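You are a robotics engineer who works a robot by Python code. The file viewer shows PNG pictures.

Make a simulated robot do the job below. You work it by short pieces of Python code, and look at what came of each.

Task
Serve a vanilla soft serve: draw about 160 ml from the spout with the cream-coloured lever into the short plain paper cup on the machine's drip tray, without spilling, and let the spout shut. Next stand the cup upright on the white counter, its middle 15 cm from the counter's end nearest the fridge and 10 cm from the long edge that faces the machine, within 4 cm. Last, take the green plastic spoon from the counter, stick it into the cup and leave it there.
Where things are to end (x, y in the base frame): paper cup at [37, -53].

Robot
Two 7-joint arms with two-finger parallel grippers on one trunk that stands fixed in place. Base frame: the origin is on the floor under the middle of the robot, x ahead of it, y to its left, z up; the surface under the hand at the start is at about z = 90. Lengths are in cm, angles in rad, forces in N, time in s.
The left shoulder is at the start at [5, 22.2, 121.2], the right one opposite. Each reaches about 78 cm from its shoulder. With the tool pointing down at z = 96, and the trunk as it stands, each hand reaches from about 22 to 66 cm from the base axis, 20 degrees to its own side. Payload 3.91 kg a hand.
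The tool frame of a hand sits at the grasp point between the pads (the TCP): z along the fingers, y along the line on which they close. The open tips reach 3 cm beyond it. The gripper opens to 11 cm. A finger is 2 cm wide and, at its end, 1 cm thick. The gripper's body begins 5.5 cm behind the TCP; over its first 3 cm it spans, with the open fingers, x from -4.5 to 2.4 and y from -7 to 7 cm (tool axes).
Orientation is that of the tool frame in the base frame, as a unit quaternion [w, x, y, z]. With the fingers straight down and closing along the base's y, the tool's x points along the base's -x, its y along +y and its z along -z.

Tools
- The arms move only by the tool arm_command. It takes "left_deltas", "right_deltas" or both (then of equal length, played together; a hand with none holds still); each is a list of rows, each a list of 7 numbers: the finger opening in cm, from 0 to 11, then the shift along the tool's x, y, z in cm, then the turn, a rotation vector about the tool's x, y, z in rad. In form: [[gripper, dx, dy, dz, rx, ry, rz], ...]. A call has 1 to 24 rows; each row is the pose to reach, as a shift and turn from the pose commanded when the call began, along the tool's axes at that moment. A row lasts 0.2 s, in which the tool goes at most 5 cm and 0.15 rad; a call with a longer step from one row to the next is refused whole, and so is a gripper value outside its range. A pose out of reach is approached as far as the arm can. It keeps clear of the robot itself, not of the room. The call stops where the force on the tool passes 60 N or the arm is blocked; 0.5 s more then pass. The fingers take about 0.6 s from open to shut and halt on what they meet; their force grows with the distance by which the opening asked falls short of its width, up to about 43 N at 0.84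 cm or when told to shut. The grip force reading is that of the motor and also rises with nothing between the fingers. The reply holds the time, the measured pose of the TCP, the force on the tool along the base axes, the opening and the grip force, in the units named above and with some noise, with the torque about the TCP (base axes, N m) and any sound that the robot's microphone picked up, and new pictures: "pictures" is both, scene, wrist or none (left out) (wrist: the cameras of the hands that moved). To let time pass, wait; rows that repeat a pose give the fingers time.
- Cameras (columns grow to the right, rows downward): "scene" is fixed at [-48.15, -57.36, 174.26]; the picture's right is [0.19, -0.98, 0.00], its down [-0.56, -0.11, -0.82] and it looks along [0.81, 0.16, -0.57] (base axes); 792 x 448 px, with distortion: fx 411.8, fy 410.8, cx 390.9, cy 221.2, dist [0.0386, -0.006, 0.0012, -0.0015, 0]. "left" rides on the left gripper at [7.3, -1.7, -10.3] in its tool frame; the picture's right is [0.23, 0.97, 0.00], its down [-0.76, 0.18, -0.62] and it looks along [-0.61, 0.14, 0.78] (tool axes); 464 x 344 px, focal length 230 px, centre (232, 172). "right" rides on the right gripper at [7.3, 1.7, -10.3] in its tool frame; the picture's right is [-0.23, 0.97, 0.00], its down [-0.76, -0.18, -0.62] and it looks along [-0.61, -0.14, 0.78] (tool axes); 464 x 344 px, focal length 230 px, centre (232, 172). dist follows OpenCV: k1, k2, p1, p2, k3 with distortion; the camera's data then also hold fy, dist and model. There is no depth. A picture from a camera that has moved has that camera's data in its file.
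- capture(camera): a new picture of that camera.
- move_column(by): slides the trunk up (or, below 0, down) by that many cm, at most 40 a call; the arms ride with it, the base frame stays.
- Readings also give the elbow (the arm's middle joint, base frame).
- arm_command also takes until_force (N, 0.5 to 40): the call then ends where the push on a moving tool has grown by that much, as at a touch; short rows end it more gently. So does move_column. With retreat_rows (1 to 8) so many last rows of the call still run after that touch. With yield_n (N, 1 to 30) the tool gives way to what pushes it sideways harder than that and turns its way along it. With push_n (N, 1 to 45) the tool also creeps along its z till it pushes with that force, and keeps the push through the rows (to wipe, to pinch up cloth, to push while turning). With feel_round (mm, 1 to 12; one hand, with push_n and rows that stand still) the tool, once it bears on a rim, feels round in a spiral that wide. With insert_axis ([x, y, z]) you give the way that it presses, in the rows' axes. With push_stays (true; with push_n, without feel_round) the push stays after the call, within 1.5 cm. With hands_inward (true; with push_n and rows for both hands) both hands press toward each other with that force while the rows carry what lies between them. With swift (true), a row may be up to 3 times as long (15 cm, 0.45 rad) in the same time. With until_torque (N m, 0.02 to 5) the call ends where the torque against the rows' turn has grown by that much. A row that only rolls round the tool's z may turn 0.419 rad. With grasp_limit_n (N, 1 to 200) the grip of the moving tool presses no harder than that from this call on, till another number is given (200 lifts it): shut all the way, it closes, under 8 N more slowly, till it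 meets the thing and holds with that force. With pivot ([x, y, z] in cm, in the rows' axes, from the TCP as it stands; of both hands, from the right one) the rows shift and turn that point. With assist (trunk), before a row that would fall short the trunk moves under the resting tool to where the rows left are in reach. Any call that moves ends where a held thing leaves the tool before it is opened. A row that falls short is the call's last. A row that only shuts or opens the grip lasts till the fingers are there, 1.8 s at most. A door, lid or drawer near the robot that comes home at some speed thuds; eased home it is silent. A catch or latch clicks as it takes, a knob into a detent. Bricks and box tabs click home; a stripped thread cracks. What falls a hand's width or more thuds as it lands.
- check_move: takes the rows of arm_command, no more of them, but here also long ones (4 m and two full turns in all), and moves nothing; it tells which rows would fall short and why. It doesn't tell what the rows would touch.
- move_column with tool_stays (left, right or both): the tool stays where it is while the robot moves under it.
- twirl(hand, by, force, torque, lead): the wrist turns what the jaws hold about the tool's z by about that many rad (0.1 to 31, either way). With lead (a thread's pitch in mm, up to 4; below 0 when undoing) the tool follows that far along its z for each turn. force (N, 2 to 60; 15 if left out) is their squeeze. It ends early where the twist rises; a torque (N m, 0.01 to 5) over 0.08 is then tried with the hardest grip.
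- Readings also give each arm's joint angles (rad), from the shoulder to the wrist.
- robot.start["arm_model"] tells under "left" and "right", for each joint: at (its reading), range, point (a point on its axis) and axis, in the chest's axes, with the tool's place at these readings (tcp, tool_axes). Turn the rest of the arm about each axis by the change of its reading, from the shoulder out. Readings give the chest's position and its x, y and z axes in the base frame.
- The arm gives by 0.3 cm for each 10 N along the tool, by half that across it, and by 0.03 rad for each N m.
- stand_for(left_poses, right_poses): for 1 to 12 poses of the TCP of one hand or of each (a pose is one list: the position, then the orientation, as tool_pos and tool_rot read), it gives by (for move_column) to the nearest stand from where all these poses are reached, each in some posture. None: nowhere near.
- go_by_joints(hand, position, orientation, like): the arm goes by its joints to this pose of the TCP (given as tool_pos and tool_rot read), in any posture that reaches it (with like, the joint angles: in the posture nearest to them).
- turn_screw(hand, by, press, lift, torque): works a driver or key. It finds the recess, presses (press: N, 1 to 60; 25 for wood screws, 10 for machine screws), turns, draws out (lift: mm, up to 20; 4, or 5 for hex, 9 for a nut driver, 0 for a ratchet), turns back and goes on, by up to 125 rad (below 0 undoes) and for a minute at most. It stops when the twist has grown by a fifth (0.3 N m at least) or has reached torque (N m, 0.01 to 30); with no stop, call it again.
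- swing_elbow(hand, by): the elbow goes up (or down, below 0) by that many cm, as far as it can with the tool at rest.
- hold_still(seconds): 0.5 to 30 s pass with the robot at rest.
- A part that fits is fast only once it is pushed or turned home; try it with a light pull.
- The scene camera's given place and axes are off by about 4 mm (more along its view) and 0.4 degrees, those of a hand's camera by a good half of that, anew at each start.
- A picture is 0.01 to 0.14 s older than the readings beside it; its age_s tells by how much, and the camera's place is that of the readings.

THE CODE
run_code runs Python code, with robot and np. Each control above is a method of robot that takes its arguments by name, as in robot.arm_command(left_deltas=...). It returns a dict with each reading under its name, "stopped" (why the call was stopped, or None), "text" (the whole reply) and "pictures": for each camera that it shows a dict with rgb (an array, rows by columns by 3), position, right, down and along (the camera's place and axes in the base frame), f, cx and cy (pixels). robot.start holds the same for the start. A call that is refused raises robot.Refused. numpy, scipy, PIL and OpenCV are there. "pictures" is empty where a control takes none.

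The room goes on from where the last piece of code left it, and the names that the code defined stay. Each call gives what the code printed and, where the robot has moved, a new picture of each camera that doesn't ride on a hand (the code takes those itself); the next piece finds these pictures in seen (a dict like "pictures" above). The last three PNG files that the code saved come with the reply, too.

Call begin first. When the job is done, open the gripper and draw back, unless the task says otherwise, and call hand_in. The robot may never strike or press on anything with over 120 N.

Request:
begin()

```text
The code runs in /workdir/runs/start0.
time: 0.0
left_tool_pos: [27.95, -1.44, 138.4]
left_tool_rot: [0.0, 0.0, 1.0, 0.0]
left_wrist_force: [0.4, -0.2, -0.9]
left_ft_torque: [0.01, -0.01, 0.01]
left_gripper_width: 11.01
left_gripper_force: 0.1
left_joint angles: [2.424, 0.119, -1.342, 1.302, -0.754, 2.011, -1.662]
left_elbow: [24.2, 23.96, 143.76]
right_tool_pos: [27.22, -40.38, 142.09]
right_tool_rot: [-0.001, -0.001, 1.0, 0.0]
right_wrist_force: [-0.5, -1.9, 0.1]
right_ft_torque: [-0.06, 0.01, 0.0]
right_gripper_width: 10.98
right_gripper_force: 0.1
right_joint angles: [2.676, -0.257, 1.639, 1.293, 0.538, 2.011, 1.894]
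right_elbow: [18.27, -16.51, 147.13]
trunk travel left (down, up): [-45.4, 2.9]
chest position: [-0.04, 0.02, 121.11]
chest axes: [[1.0, -0.0002, 0.0], [0.0002, 1.0, 0.0], [0.0, 0.0, 1.0]]
at 0 s; pictures: scene
```

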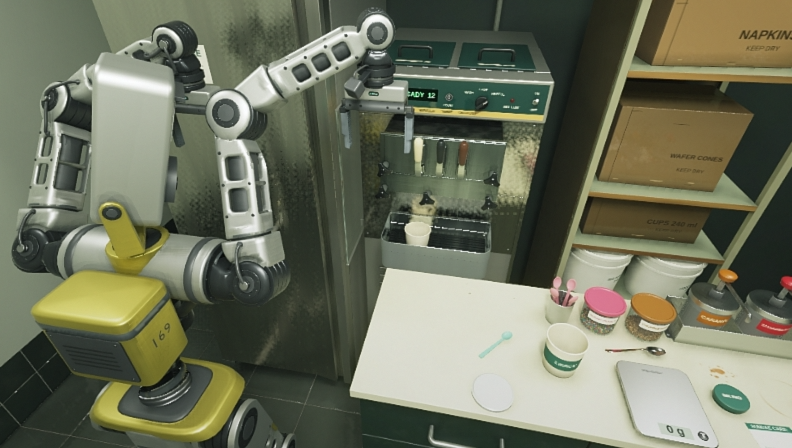

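```python
from PIL import Image
import cv2
print({k:(v if k not in ('pictures',) else '...') for k,v in robot.start.items()})
for c in ['scene','left','right']:
    r=robot.capture(camera=c)
    p=r['pictures'][c]
    print(c,{k:v for k,v in p.items() if k!='rgb'})
    im=Image.fromarray(p['rgb'])
    im=im.resize((im.width*2,im.height*2),Image.LANCZOS)
    im.save(f'{c}.png')
```

```text
{'stopped': None, 'text': 'time: 0.0\nleft_tool_pos: [27.95, -1.44, 138.4]\nleft_tool_rot: [0.0, 0.0, 1.0, 0.0]\nleft_wrist_force: [0.4, -0.2, -0.9]\nleft_ft_torque: [0.01, -0.01, 0.01]\nleft_gripper_width: 11.01\nleft_gripper_force: 0.1\nleft_joint angles: [2.424, 0.119, -1.342, 1.302, -0.754, 2.011, -1.662]\nleft_elbow: [24.2, 23.96, 143.76]\nright_tool_pos: [27.22, -40.38, 142.09]\nright_tool_rot: [-0.001, -0.001, 1.0, 0.0]\nright_wrist_force: [-0.5, -1.9, 0.1]\nright_ft_torque: [-0.06, 0.01, 0.0]\nright_gripper_width: 10.98\nright_gripper_force: 0.1\nright_joint angles: [2.676, -0.257, 1.639, 1.293, 0.538, 2.011, 1.894]\nright_elbow: [18.27, -16.51, 147.13]\ntrunk travel left (down, up): [-45.4, 2.9]\nchest position: [-0.04, 0.02, 121.11]\nchest axes: [[1.0, -0.0002, 0.0], [0.0002, 1.0, 0.0], [0.0, 0.0, 1.0]]', 'time': 0.0, 'left_tool_pos': [27.95, -1.44, 138.4], 'left_tool_rot': [0.0, 0.0, 1.0, 0.0], 'left_wrist_force': [0.4, -0.2, -0.9], 'left_ft_torque': [0.01, -0.01, 0.01], 'left_gripper_width': 11.01, 'left_gripper_force': 0.1, 'left_joint angles': [2.424, 0.119, -1.342, 1.302, -0.754, 2.011, -1.662], 'left_elbow': [24.2, 23.96, 143.76], 'right_tool_pos': [27.22, -40.38, 142.09], 'right_tool_rot': [-0.001, -0.001, 1.0, 0.0], 'right_wrist_force': [-0.5, -1.9, 0.1], 'right_ft_torque': [-0.06, 0.01, 0.0], 'right_gripper_width': 10.98, 'right_gripper_force': 0.1, 'right_joint angles':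 [2.676, -0.257, 1.639, 1.293, 0.538, 2.011, 1.894], 'right_elbow': [18.27, -16.51, 147.13], 'trunk travel left (down, up)': [-45.4, 2.9], 'chest position': [-0.04, 0.02, 121.11], 'chest axes': [[1.0, -0.0002, 0.0], [0.0002, 1.0, 0.0], [0.0, 0.0, 1.0]], 'pictures': '...', 'arm_model': {'left': {'at': [2.42409, 0.11851, -1.34268, 1.30254, -0.75468, 2.00992, -1.66086], 'range': [[-1.15192, 2.96706], [-0.40143, 2.56563], [-2.56563, 2.56563], [0.03491, 2.51327], [-2.86234, 2.86234], [-2.00713, 2.00713], [-3.00197, 3.00197]], 'point': [[5.0, 15.78, 0.0], [5.0, 22.22, 0.0], [10.83, 23.28, 6.68], [24.24, 23.81, 22.73], [26.31, 16.25, 27.97], [27.91, -1.41, 36.3], [27.91, -1.41, 30.8]], 'axis': [[0.0, -1.0, 0.0], [-0.7534, 0.0, 0.6576], [-0.6529, -0.1183, -0.7481], [0.7515, -0.2245, -0.6204], [-0.0819, 0.9013, -0.4254], [0.9959, 0.0902, -0.0006], [0.0006, 0.0004, 1.0]], 'slides': [False, False, False, False, False, False, False], 'tcp': [27.9, -1.41, 17.3], 'tool_axes': [[-1.0, -0.0003, 0.0006], [-0.0003, 1.0, -0.0004], [-0.0006, -0.0004, -1.0]]}, 'right': {'at': [2.67629, -0.25604, 1.63817, 1.29242, 0.53756, 2.00992, 1.89298], 'range': [[-1.15192, 2.96706], [-0.40143, 2.56563], [-2.56563, 2.56563], [0.03491, 2.51327], [-2.86234, 2.86234], [-2.00713, 2.00713], [-3.00197, 3.00197]], 'point': [[5.0, -15.78, 0.0], [5.0, -22.22, 0.0], [8.88, -19.96, 7.72], [18.27, -16.62, 26.12], [21.64, -23.51, 31.6], [27.25, -40.32, 39.93], [27.25, -40.32, 34.43]], 'axis': [[0.0, -1.0, 0.0], [0.8936, 0.0, -0.4488], [0.4341, 0.2533, 0.8645], [0.884, 0.0652, -0.463], [0.2862, -0.8584, 0.4256], [0.9486, 0.3165, 0.0004], [0.0005, -0.0004, -1.0]], 'slides': [False, False, False, False, False, False, False], 'tcp': [27.26, -40.33, 20.93], 'tool_axes': [[-1.0, 0.0002, -0.0005], [0.0002, 1.0, -0.0004], [0.0005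, -0.0004, -1.0]]}}}
scene {'position': array([-48.15, -57.36, 174.26]), 'right': array([ 0.1889, -0.982 ,  0.    ]), 'down': array([-0.5606, -0.1078, -0.821 ]), 'along': array([ 0.8062,  0.1551, -0.5709]), 'f': 411.8, 'cx': 390.9, 'cy': 221.2, 'fy': 410.8, 'dist': array([ 0.0386, -0.006 ,  0.0012, -0.0015,  0.    ]), 'model': 'radial', 'age_s': 0.077}
left {'position': array([ 20.56,  -3.17, 148.93]), 'right': array([-0.228 ,  0.9736, -0.0011]), 'down': array([0.7622, 0.1792, 0.622 ]), 'along': array([ 0.6059,  0.141 , -0.7829]), 'f': 229.7, 'cx': 232.0, 'cy': 172.0, 'age_s': 0.084}
right {'position': array([ 19.98, -38.65, 152.14]), 'right': array([2.272e-01, 9.739e-01, 4.000e-04]), 'down': array([ 0.7606, -0.1776,  0.6245]), 'along': array([ 0.6082, -0.1416, -0.7811]), 'f': 229.7, 'cx': 232.0, 'cy': 172.0, 'age_s': 0.078}
at 0 s; pictures: scene.png, left.png, right.png
```

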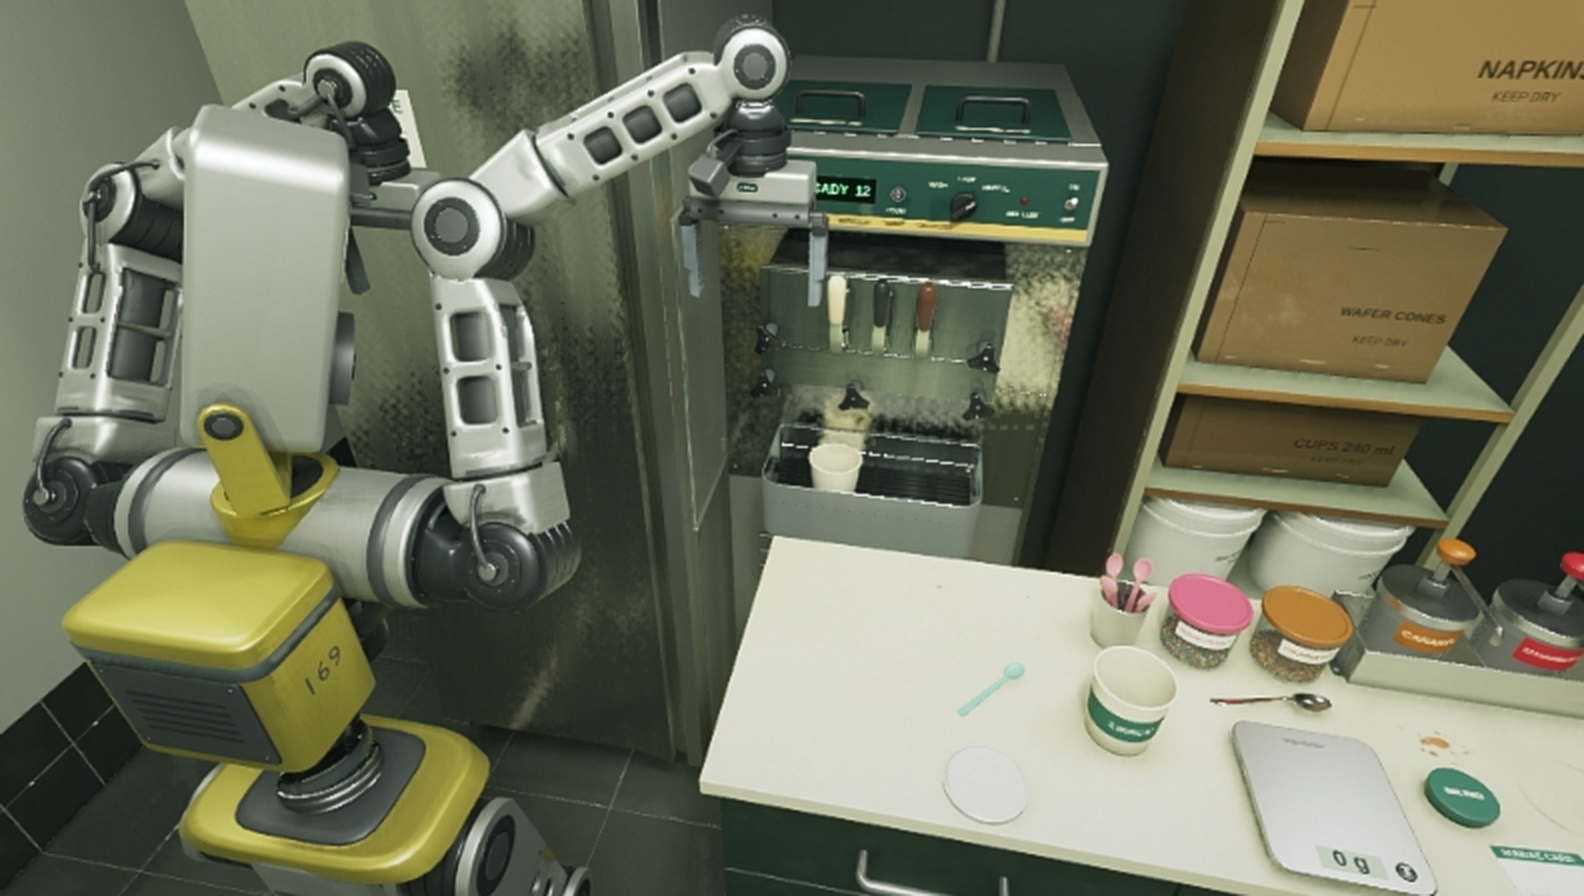

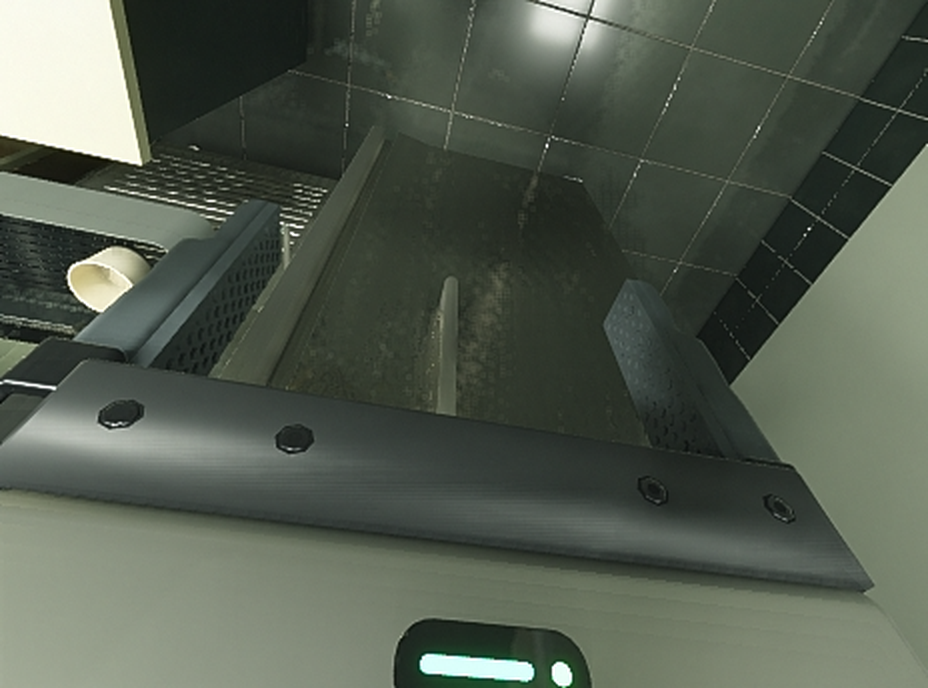

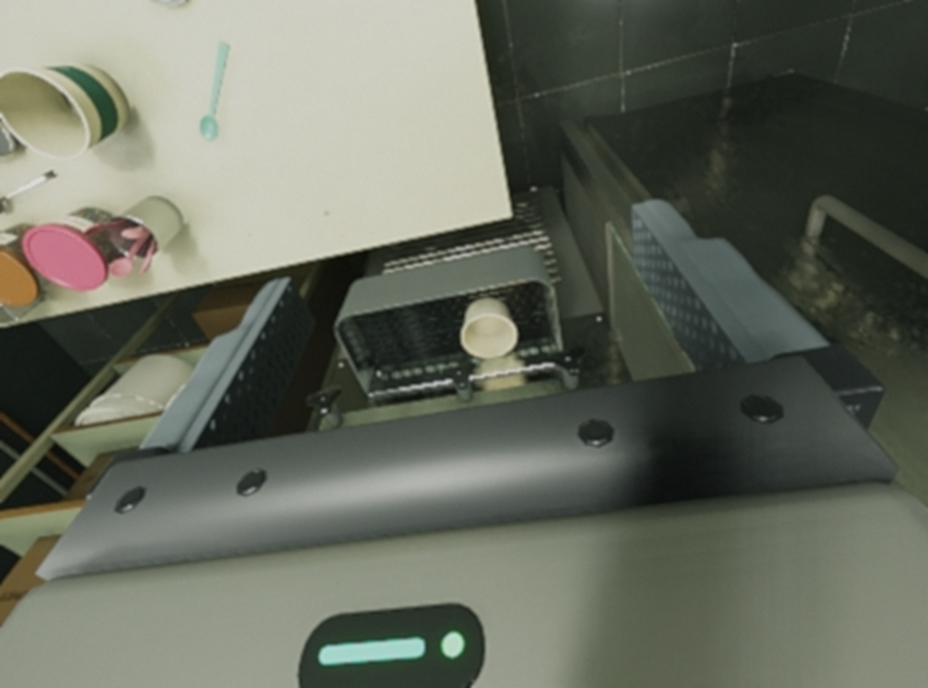

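```python
from scipy.spatial.transform import Rotation as Rot
def q2R(q): return Rot.from_quat([q[1],q[2],q[3],q[0]]).as_matrix()
def R2q(R):
    q=Rot.from_matrix(R).as_quat(); return [float(q[3]),float(q[0]),float(q[1]),float(q[2])]
def ray(p,u,v):
    K=np.array([[p['f'],0,p['cx']],[0,p.get('fy',p['f']),p['cy']],[0,0,1.]])
    d=np.array(p.get('dist',np.zeros(5)),float)
    x,y=cv2.undistortPoints(np.array([[[u,v]]],float),K,d)[0,0]
    r=x*np.array(p['right'])+y*np.array(p['down'])+np.array(p['along'])
    return np.array(p['position'],float), r/np.linalg.norm(r)
def proj(p,X):
    X=np.atleast_2d(np.array(X,float))-np.array(p['position'])
    c=np.stack([X@p['right'],X@p['down'],X@p['along']],1)
    K=np.array([[p['f'],0,p['cx']],[0,p.get('fy',p['f']),p['cy']],[0,0,1.]])
    d=np.array(p.get('dist',np.zeros(5)),float)
    return cv2.projectPoints(c,np.zeros(3),np.zeros(3),K,d)[0][:,0]
def onplane(p,u,v,val,ax=2):
    o,r=ray(p,u,v); return o+r*(val-o[ax])/r[ax]
def tri(*obs):
    A=np.zeros((3,3));b=np.zeros(3);rs=[]
    for p,u,v in obs:
        o,r=ray(p,u,v);M=np.eye(3)-np.outer(r,r);A+=M;b+=M@o;rs.append((o,M))
    X=np.linalg.solve(A,b)
    return X.round(2),[round(float(np.linalg.norm(M@(X-o))),2) for o,M in rs]
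def cap(c): return robot.capture(camera=c)['pictures'][c]
def save(p,name,box=None,s=2):
    im=Image.fromarray(p['rgb'])
    if box: im=im.crop(box)
    im=im.resize((int(im.width*s),int(im.height*s)),Image.BICUBIC); im.save(name)
S0=cap('scene');L0=cap('left');R0=cap('right')
np.set_printoptions(suppress=True,precision=2)
print('cup rim',tri((S0,417.5,229),(R0,244.5,166.5),(L0,49,142)))
print('counter corner',tri((S0,386.5,268.5),(R0,256,108.5),(L0,70,81)))
print('spoon bowl',tri((S0,507,335),(R0,104.5,63.5)))
print('spoon end',tri((S0,480.5,356),(R0,112,22)))
for u,v in [(386.5,268.5),(350,391),(546,289)]: print(onplane(S0,u,v,90))
save(S0,'a.png',(340,60,580,300),5)
save(R0,'b.png',(140,90,340,230),5)
```

```text
cup rim (array([ 64.37, -45.03,  93.27]), [0.58, 0.2, 0.53])
counter corner (array([ 47.14, -38.12,  89.55]), [0.84, 0.48, 0.57])
spoon bowl (array([ 27.1 , -73.47,  89.29]), [0.11, 0.11])
spoon end (array([ 19.55, -66.92,  88.92]), [0.14, 0.14])
[ 45.53 -37.96  90.  ]
[  3.65 -38.1   90.  ]
[ 45.62 -84.91  90.  ]
at 0 s; pictures: a.png, b.png
```

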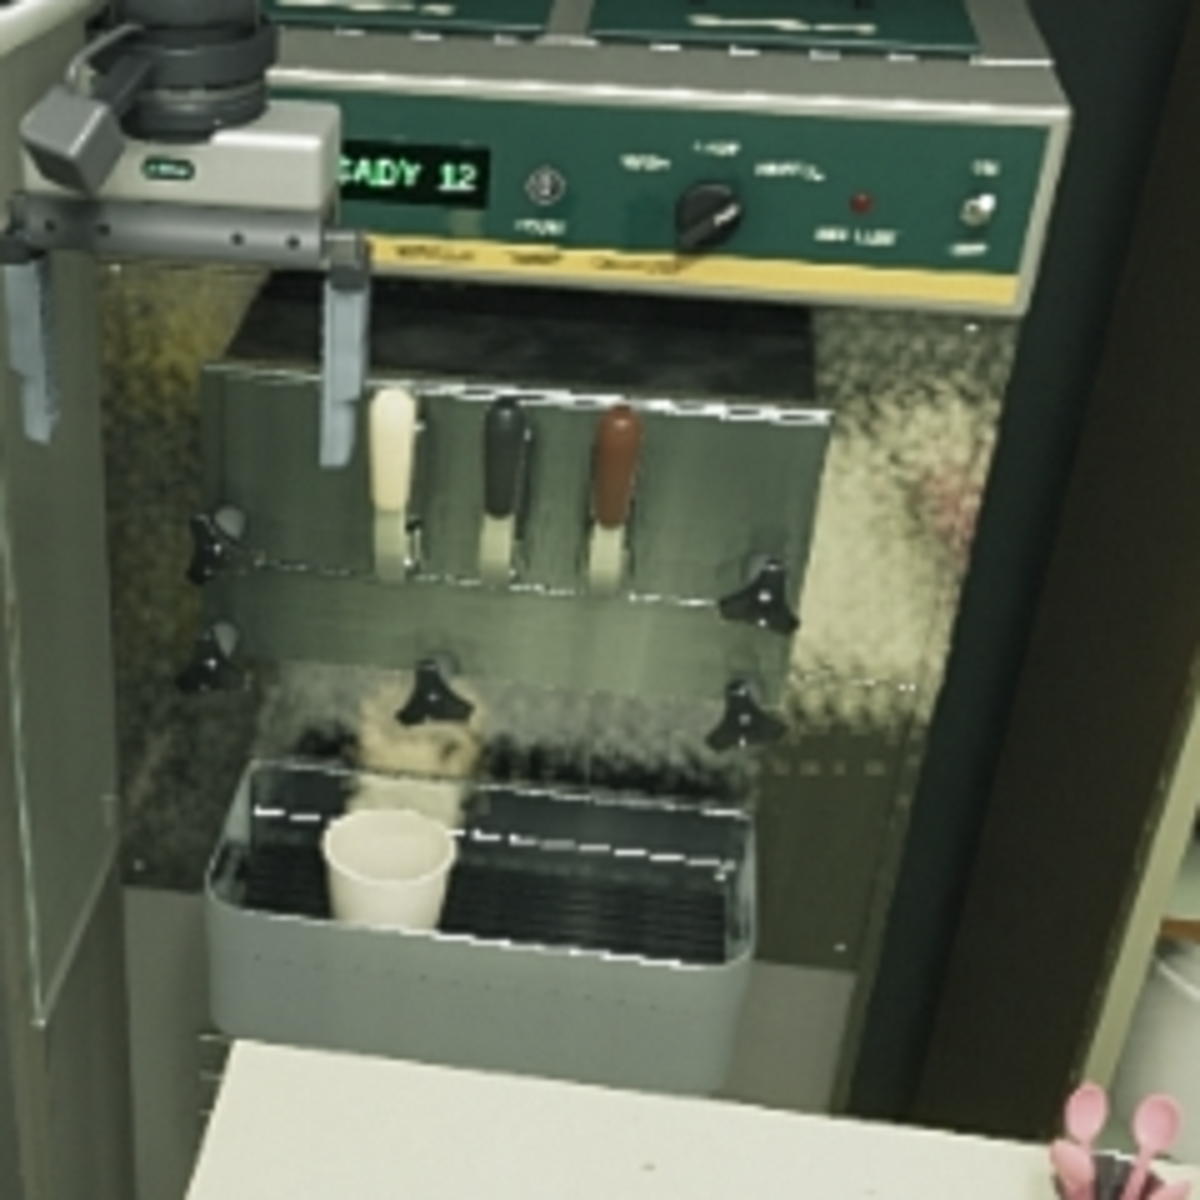

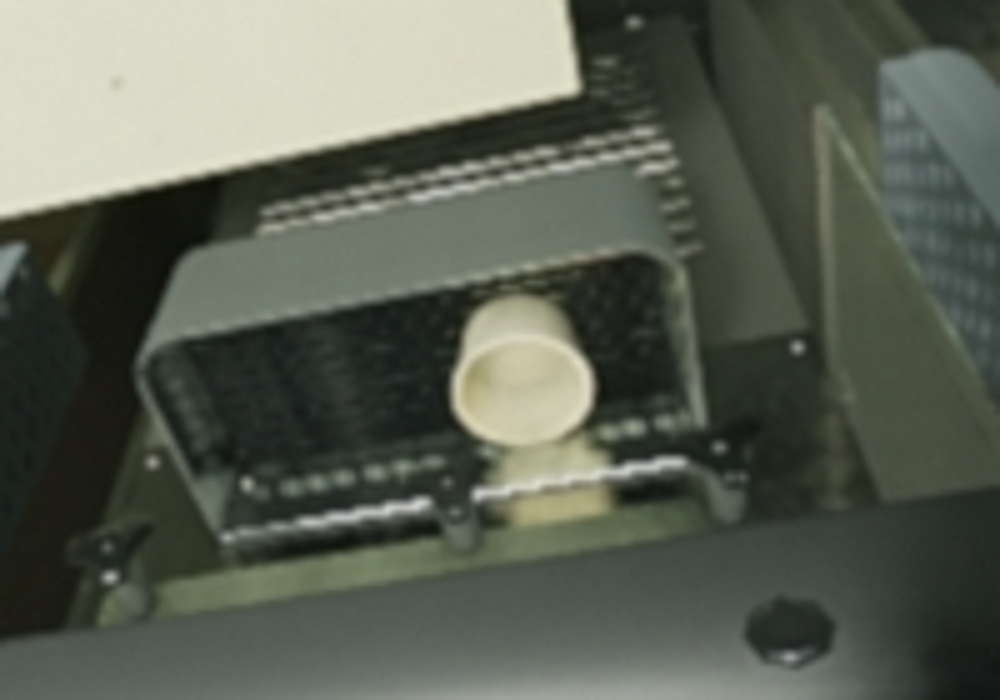

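```python
print('glass corner',tri((S0,347.6,264.4),(R0,304,110.6)))
print('knob ll',tri((S0,382,193),(R0,284,180)))
print('knob mid',tri((S0,426.6,200),(R0,229.5,188)))
print('knob lr',tri((S0,489,204),(R0,161.5,200)))
print('tray fl',tri((S0,384,241),(R0,272,141)))
print('tray fr',tri((S0,487,253),(R0,171,159)))
state={}
def upd(r):
    for h in ('left','right'):
        if h+'_tool_pos' in r:
            state[h]=dict(p=np.array(r[h+'_tool_pos'],float),R=q2R(r[h+'_tool_rot']),w=r[h+'_gripper_width'],q=r.get(h+'_joint angles'))
    state['last']=r
    return r
upd(robot.start)
grip={'left':11.0,'right':11.0}
def show(r,h='right'):
    print('t',r.get('time'),'stopped',r['stopped'],'pos',r[h+'_tool_pos'],'rot',r[h+'_tool_rot'],'F',r[h+'_wrist_force'],'T',r[h+'_ft_torque'],'w',r[h+'_gripper_width'],'gf',r[h+'_gripper_force'])
    print('   q',r[h+'_joint angles'],'elbow',r[h+'_elbow'],'chest',r.get('chest position'))
    for l in r['text'].split('\n'):
        if not l.startswith(('left_','right_','time','trunk travel','chest')): print('   >',l)
def rows_to(h,p,R,g=None,step=3.0,astep=0.1,n=None):
    p0,R0_=state[h]['p'],state[h]['R']
    g=grip[h] if g is None else g
    d=R0_.T@(np.array(p,float)-p0); rv=Rot.from_matrix(R0_.T@R).as_rotvec()
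    if n is None: n=int(max(1,np.ceil(np.linalg.norm(d)/step),np.ceil(np.linalg.norm(rv)/astep)))
    return [[float(g),*map(float,d*(i+1)/n),*map(float,rv*(i+1)/n)] for i in range(n)]
def check(h,p,R,**k):
    rows=rows_to(h,p,R,**k)
    if len(rows)>24: rows=rows_to(h,p,R,n=24)
    r=robot.check_move(**{h+'_deltas':rows}); print(r['text']); return r
def move(h,p,R=None,g=None,step=3.0,astep=0.1,quiet=False,**kw):
    R=state[h]['R'] if R is None else R
    if g is not None: grip[h]=g
    while True:
        rows=rows_to(h,p,R,None,step,astep)
        r=upd(robot.arm_command(**{h+'_deltas':rows[:24]},**kw))
        if len(rows)<=24 or r['stopped']: break
    if not quiet: show(r,h)
    return r
def frame(z,xhint):
    z=np.array(z,float);z/=np.linalg.norm(z);x=np.array(xhint,float);x-=z*(x@z);x/=np.linalg.norm(x)
    return np.stack([x,np.cross(z,x),z],1)
Rv=frame([1,0,-1],[-1,0,-1])
check('right',[35,-50,122],Rv)
```

```text
glass corner (array([ 56.07, -22.32,  80.17]), [0.31, 0.31])
knob ll (array([ 59.  , -34.24, 108.8 ]), [0.29, 0.29])
knob mid (array([ 59.07, -48.16, 108.01]), [0.39, 0.39])
knob lr (array([ 58.07, -66.48, 109.32]), [0.23, 0.23])
tray fl (array([ 58.94, -34.67,  90.12]), [0.27, 0.27])
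tray fr (array([ 58.02, -68.09,  90.72]), [0.1, 0.1])
every row is in reach
at 0 s; pictures: scene
```

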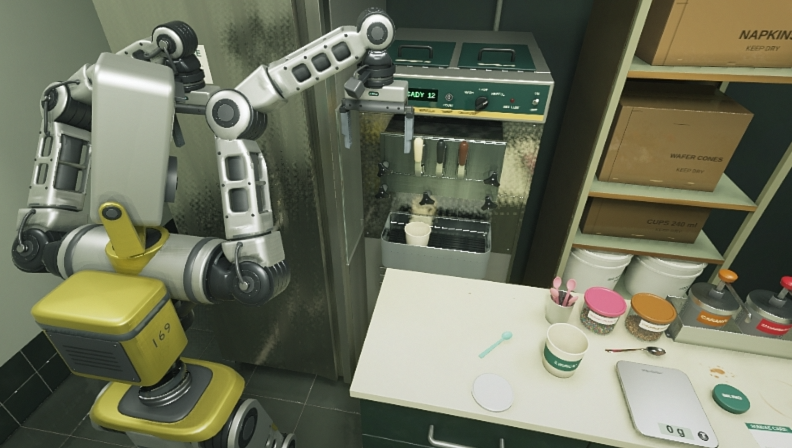

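```python
r=move('right',[35,-50,122],Rv)
R1=cap('right')
def saver(p,name,s=2.5,box=None):
    im=Image.fromarray(p['rgb'])
    if box: im=im.crop(box)
    im=im.resize((int(im.width*s),int(im.height*s)),Image.BICUBIC); im.save(name)
saver(R1,'a.png')
```

```text
t 2.1 stopped None pos [35.15, -50.03, 121.96] rot [0.384, 0.0, 0.923, -0.001] F [0.5, -0.4, -1.0] T [0.0, 0.04, -0.01] w 10.98 gf 0.0
   q [2.667, -0.007, 1.861, 1.986, 1.391, 1.192, 1.243] elbow [18.99, -23.81, 147.49] chest [-0.05, 0.04, 121.11]
   > right joints allow a turn about the tool's z of: [1.745, -4.363]
at 2 s; pictures: scene, a.png
```

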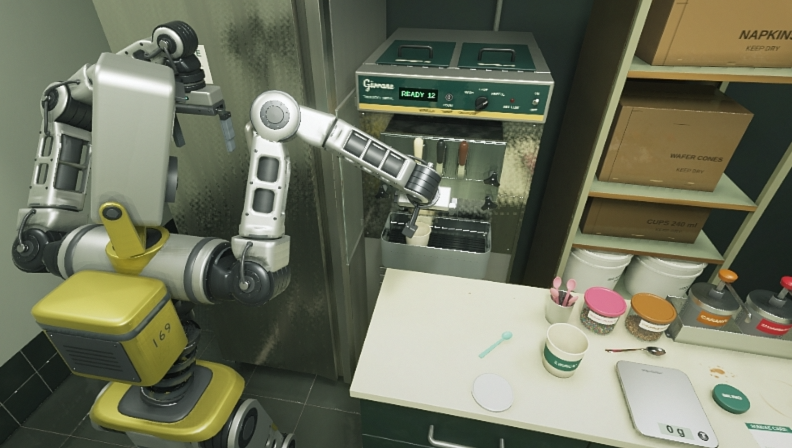

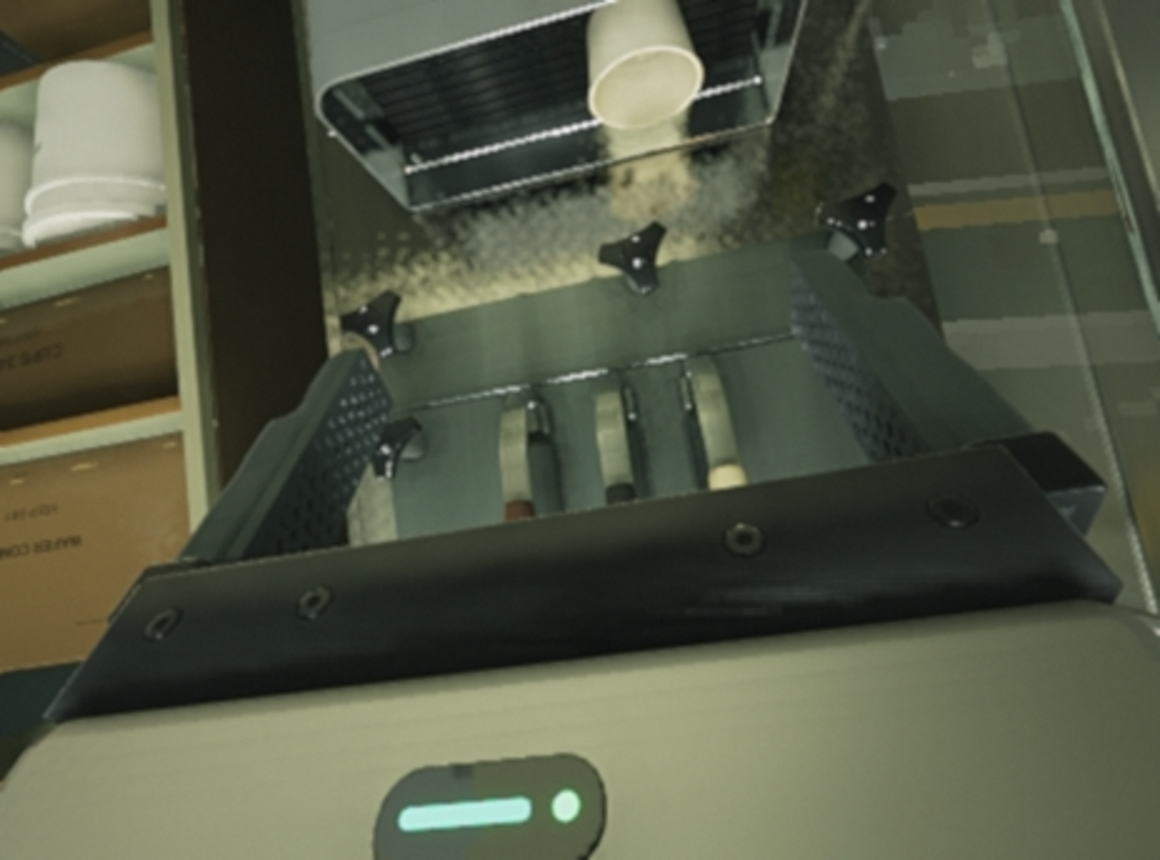

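```python
def pitchR(deg,yaw=0):
    a=np.radians(deg); R=frame([np.cos(a),0,-np.sin(a)],[-np.sin(a),0,-np.cos(a)])
    return Rot.from_euler('z',yaw,degrees=True).as_matrix()@R
def saveflip(p,name,s=2.5):
    im=Image.fromarray(p['rgb'][::-1,::-1]); im=im.resize((int(im.width*s),int(im.height*s)),Image.BICUBIC); im.save(name)
check('right',[42,-50,122],pitchR(20))
r=move('right',[42,-50,122],pitchR(20))
R2=cap('right'); saver(R2,'a.png')
check('right',[43,-50,105],pitchR(15))
```

```text
every row is in reach
t 3.6 stopped None pos [41.86, -50.04, 122.07] rot [0.573, 0.002, 0.82, 0.0] F [-0.4, -1.2, 0.4] T [-0.02, 0.02, -0.01] w 10.98 gf 0.1
   q [2.66, 0.133, 2.054, 2.023, 1.908, 1.22, 0.897] elbow [19.23, -28.09, 146.81] chest [-0.04, 0.02, 121.08]
   > right joints allow a turn about the tool's z of: [2.094, -4.363]
every row is in reach
at 4 s; pictures: scene, a.png
```

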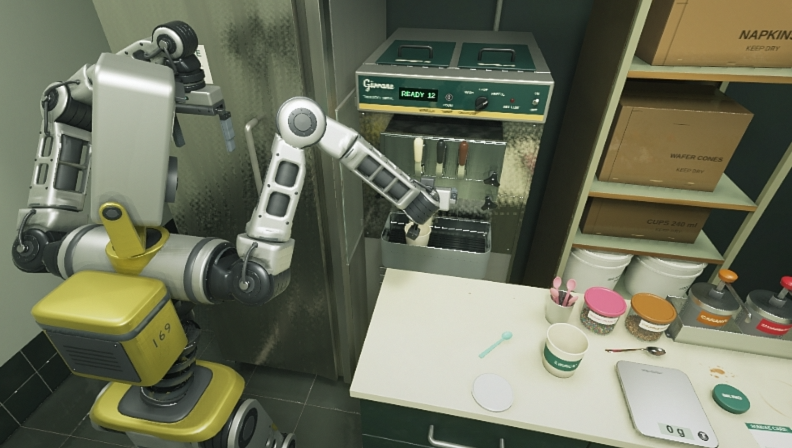

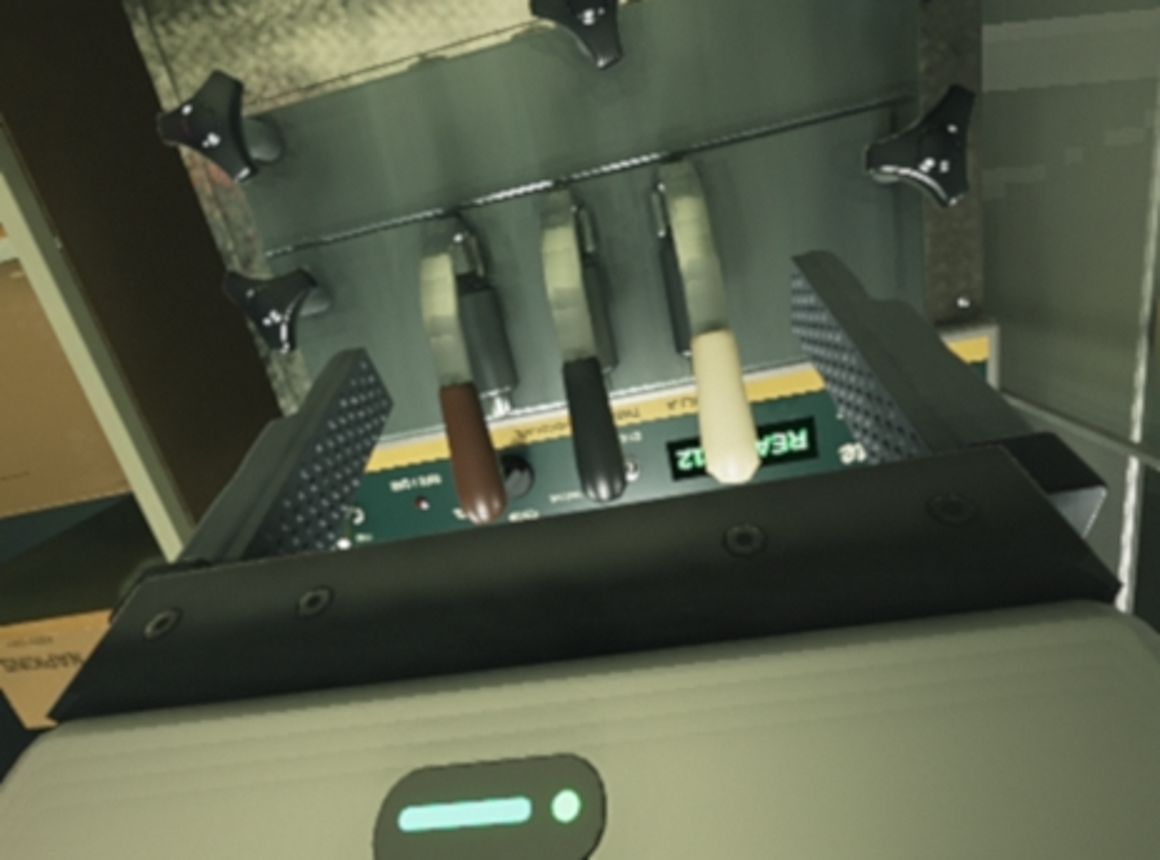

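```python
print('cream tip',tri((S0,340+394/5,60+400/5),(R2,732/2.5,470/2.5)))
print('cream sleeve base',tri((S0,340+392/5,60+510/5),(R2,712/2.5,333/2.5),(R1,727/2.5,467/2.5)))
print('black tip',tri((S0,340+506/5,60+407/5),(R2,602/2.5,488/2.5)))
print('brown tip',tri((S0,340+622/5,60+415/5),(R2,484/2.5,508/2.5)))
print('cream root',tri((R2,678/2.5,162/2.5),(R1,701/2.5,360/2.5)))
print('knob mid',tri((S0,426.6,200),(R1,638/2.5,262/2.5),(R2,590/2.5,16/2.5)))
print('cup rim',tri((S0,418,229.5),(R0,244.6,167.8),(R1,646/2.5,87/2.5)))
r=move('right',[42,-50,106],pitchR(17))
R3=cap('right'); saver(R3,'a.png')
```

```text
cream tip (array([ 53.6 , -45.56, 129.54]), [0.23, 0.23])
cream sleeve base (array([ 53.14, -45.68, 123.39]), [0.16, 0.21, 0.23])
black tip (array([ 53.83, -51.47, 129.47]), [0.22, 0.22])
brown tip (array([ 53.93, -57.39, 129.48]), [0.09, 0.09])
cream root (array([ 63.06, -45.13, 115.84]), [0.01, 0.01])
knob mid (array([ 52.91, -48.33, 111.66]), [0.13, 0.27, 0.16])
cup rim (array([ 66.01, -45.04,  91.95]), [0.63, 0.08, 0.57])
t 5.3 stopped None pos [42.05, -49.78, 106.0] rot [0.595, 0.001, 0.804, 0.0] F [-0.1, 0.5, 0.1] T [-0.01, -0.01, -0.05] w 10.98 gf 0.1
   q [2.318, 0.483, 2.328, 2.009, 2.206, 1.375, 0.407] elbow [24.83, -37.38, 137.68] chest [-0.05, 0.03, 121.08]
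   > right joints allow a turn about the tool's z of: [2.967, -4.014]
at 5 s; pictures: scene, a.png
```

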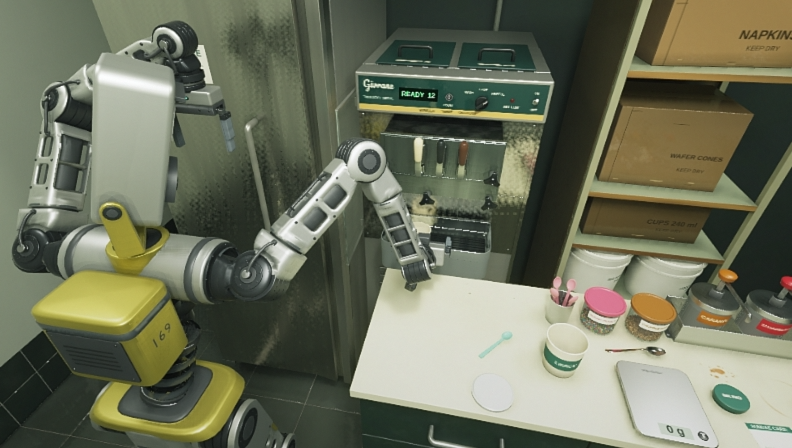

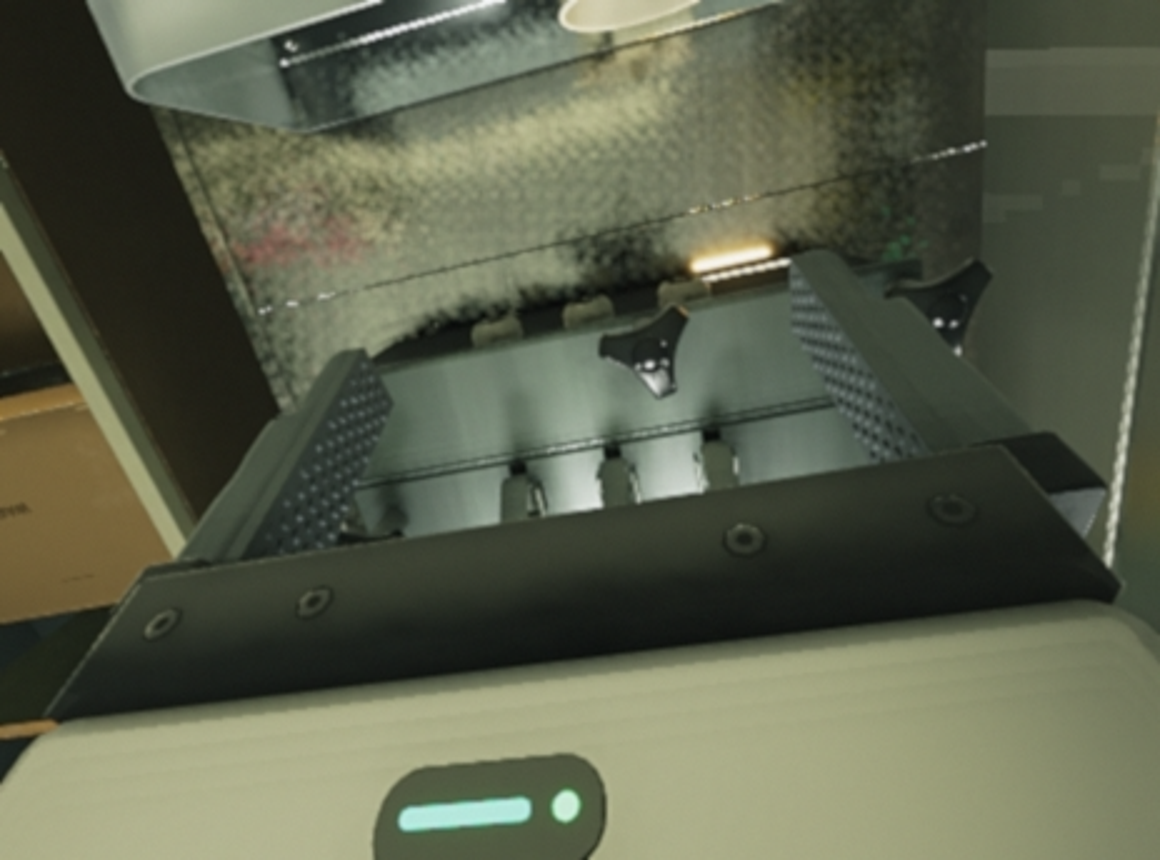

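```python
print('knob mid',tri((R1,638/2.5,262/2.5),(R2,590/2.5,16/2.5),(R3,650/2.5,364/2.5)))
print('knob mid',tri((R0,229.5,188),(R1,638/2.5,262/2.5),(R2,590/2.5,16/2.5),(R3,650/2.5,364/2.5)))
print('cup rim',tri((R0,244.6,167.8),(R1,646/2.5,87/2.5)))
for P in (R0,R1,R2,R3): print(P['position'],P['along'],P['down'])
Rs=pitchR(22,25)
check('right',[45,-60,106],Rs)
```

```text
knob mid (array([ 57.96, -48.27, 109.92]), [0.02, 0.01, 0.01])
knob mid (array([ 57.8 , -48.23, 109.92]), [0.16, 0.07, 0.08, 0.07])
cup rim (array([ 65.19, -45.08,  93.18]), [0.12, 0.12])
[ 19.98 -38.65 152.14] [ 0.61 -0.14 -0.78] [ 0.76 -0.18  0.62]
[ 22.68 -48.44 124.04] [ 0.98 -0.14 -0.12] [ 0.09 -0.18  0.98]
[ 29.57 -48.45 118.7 ] [ 0.94 -0.14  0.3 ] [-0.32 -0.18  0.93]
[ 30.05 -48.19 102.09] [ 0.93 -0.14  0.35] [-0.37 -0.18  0.91]
every row is in reach
at 5 s; pictures: scene
```

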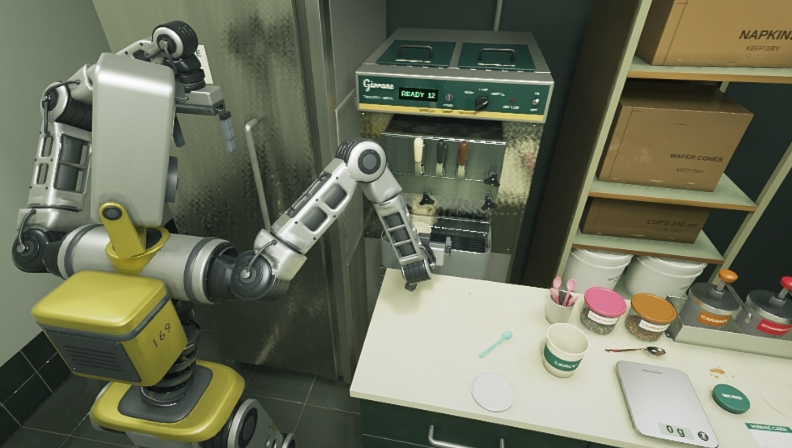

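```python
r=move('right',[45,-60,106],Rs)
R4=cap('right'); saver(R4,'a.png')
```

```text
t 6.8 stopped None pos [44.99, -60.0, 106.12] rot [0.546, -0.181, 0.808, 0.124] F [0.2, 0.0, 0.3] T [-0.01, 0.0, -0.02] w 10.98 gf 0.0
   q [2.039, 0.771, 2.302, 1.105, 1.712, 1.541, 0.888] elbow [23.84, -44.18, 129.27] chest [-0.04, 0.03, 121.08]
   > right joints allow a turn about the tool's z of: [2.094, -4.014]
at 7 s; pictures: scene, a.png
```

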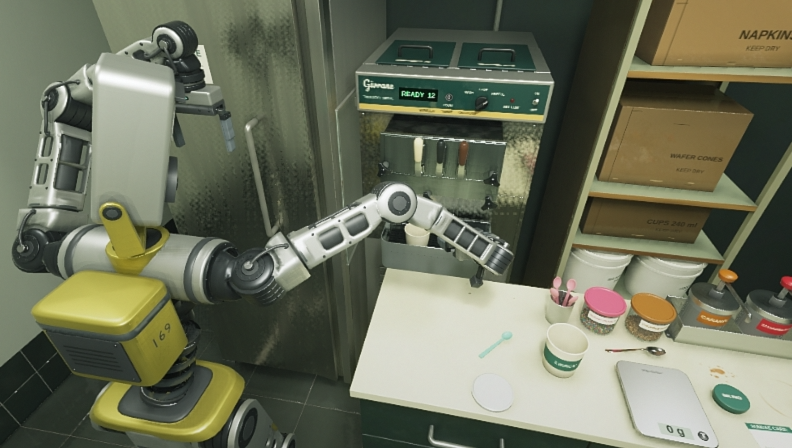

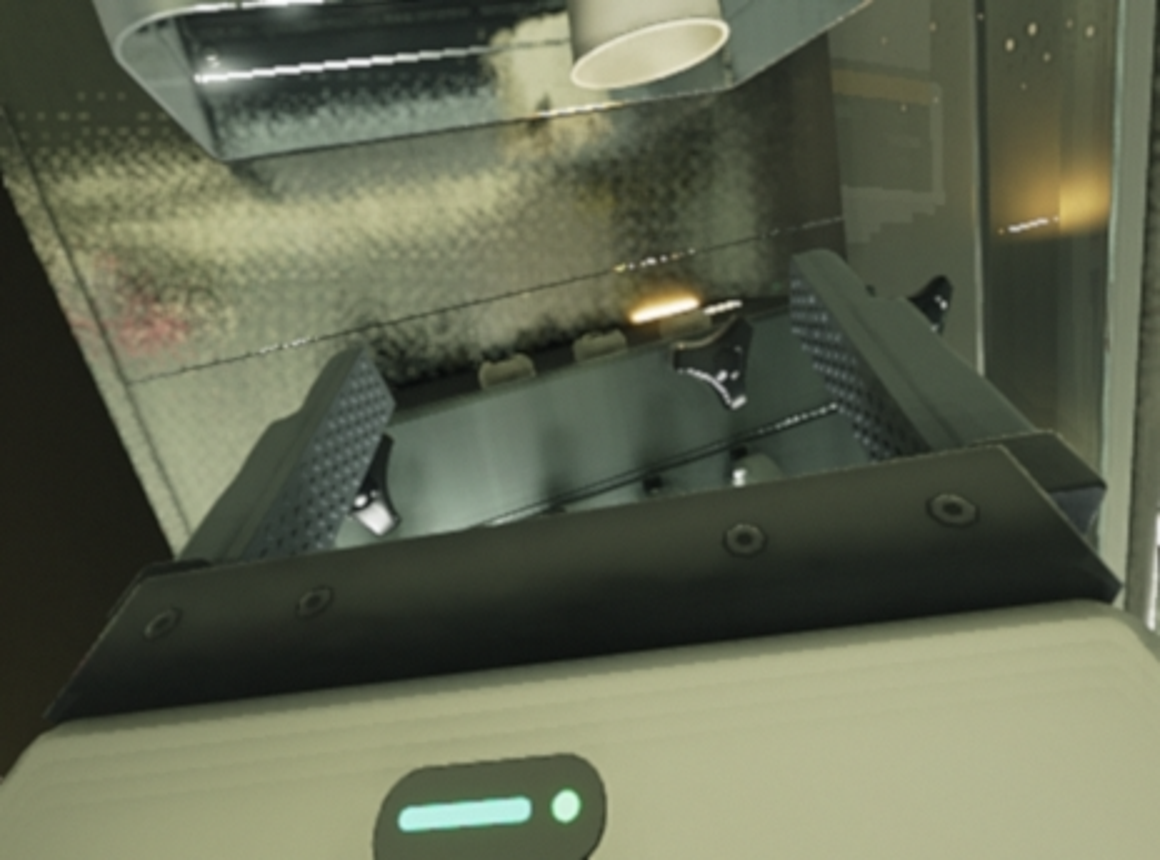

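```python
s=2.5
def px(u,v,s=2.5): return (u+.5)/s-.5,(v+.5)/s-.5
for n,a,b in [('vanilla',(683,286),(685,314)),('twist',(588,302),(600,338)),('choc',(496,322),(506,362))]:
    print(n,tri((R3,*px(*a)),(R4,*px(*b))))
print('cup rim',tri((R0,244.2,167.4),(R1,*px(646,87)),(R4,*px(650,53))))
def overlay(p,pts,name,box,s=5,lines=()):
    im=Image.fromarray(p['rgb']).crop(box); im=np.array(im.resize((int(im.width*s),int(im.height*s)),Image.BICUBIC))
    for X in pts:
        for u,v in proj(p,X):
            cv2.circle(im,(int((u-box[0]+.5)*s),int((v-box[1]+.5)*s)),1,(255,0,0),-1)
    if name: Image.fromarray(im).save(name)
    return im
def circ(c,r,n=40):
    t=np.linspace(0,2*np.pi,n,endpoint=False); return np.array(c)+r*np.stack([np.cos(t),np.sin(t),0*t],1)
C=[circ([65.2,-45.1,93.2],4.0),circ([65.2,-45.1,86.2],2.9)]
ims=[overlay(R0,C,None,(215,130,275,190),9),overlay(R1,C,None,(228,0,288,60),9),overlay(R4,C,None,(222,0,302,60),9)]
Image.fromarray(np.hstack(ims)).save('a.png')
saver(R3,'b.png',8,(180,85,320,165))
```

```text
vanilla (array([ 65.89, -45.55, 107.61]), [0.1, 0.1])
twist (array([ 66.17, -51.4 , 107.55]), [0.07, 0.07])
choc (array([ 66.12, -57.41, 107.5 ]), [0.04, 0.04])
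cup rim (array([ 65.36, -45.21,  92.9 ]), [0.2, 0.12, 0.12])
at 7 s; pictures: a.png, b.png
```

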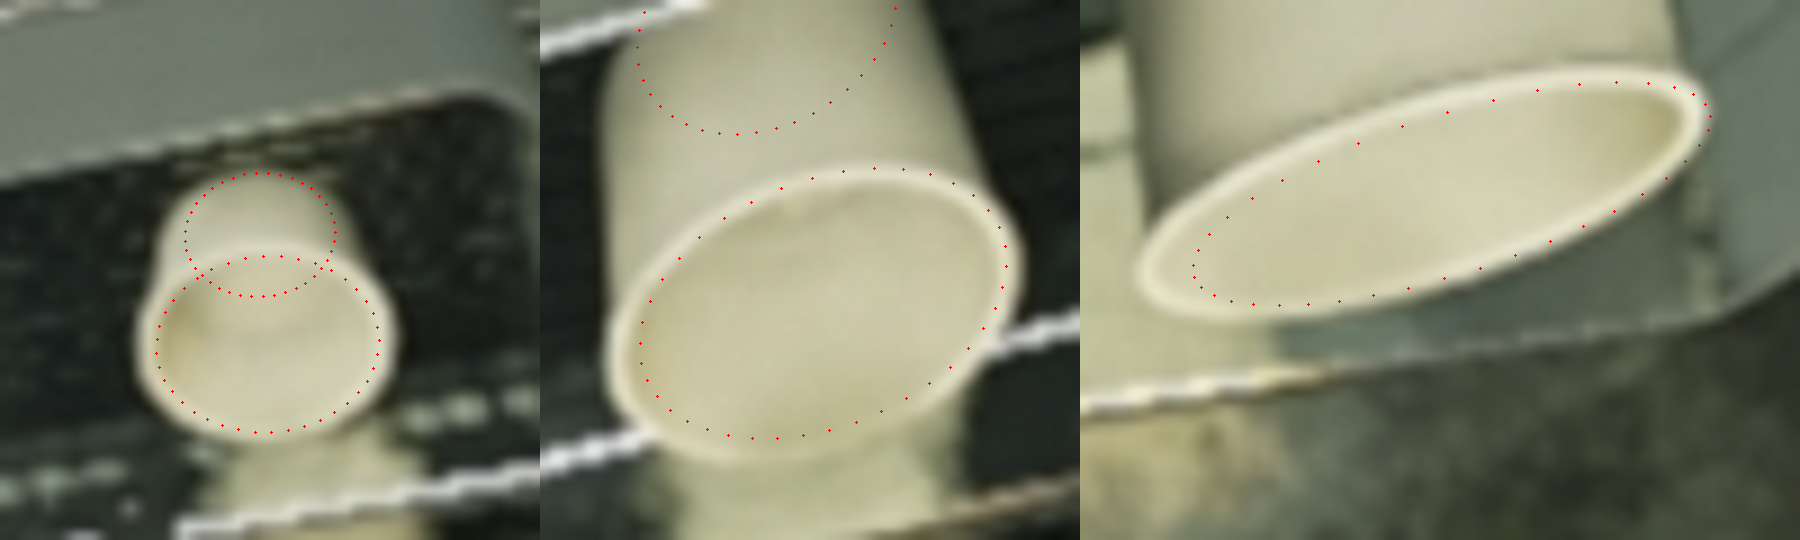

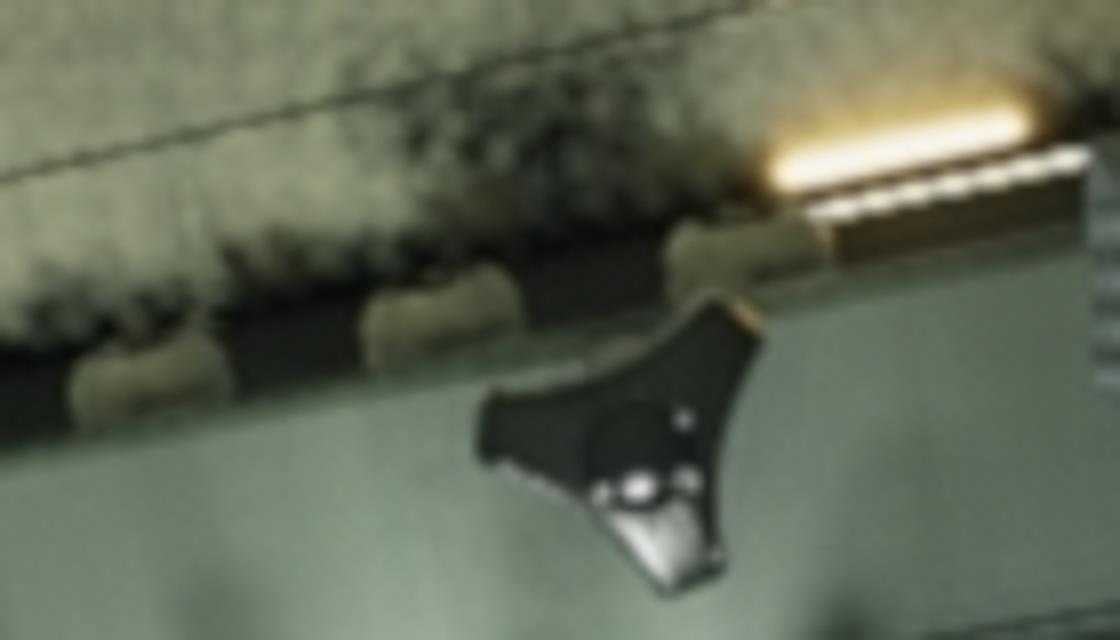

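```python
Rs2=pitchR(25,35)
check('right',[46,-62,123],Rs2)
r=move('right',[46,-62,123],Rs2)
R5=cap('right'); saver(R5,'a.png')
```

```text
every row is in reach
t 8.4 stopped None pos [45.96, -61.88, 123.04] rot [0.511, -0.251, 0.806, 0.158] F [0.2, -0.6, 0.3] T [0.01, 0.0, -0.01] w 10.98 gf 0.1
   q [2.227, 0.805, 2.098, 0.611, 1.581, 1.752, 1.368] elbow [20.77, -44.93, 132.16] chest [-0.04, 0.03, 121.08]
   > right joints allow a turn about the tool's z of: [1.571, -4.363]
at 8 s; pictures: scene, a.png
```

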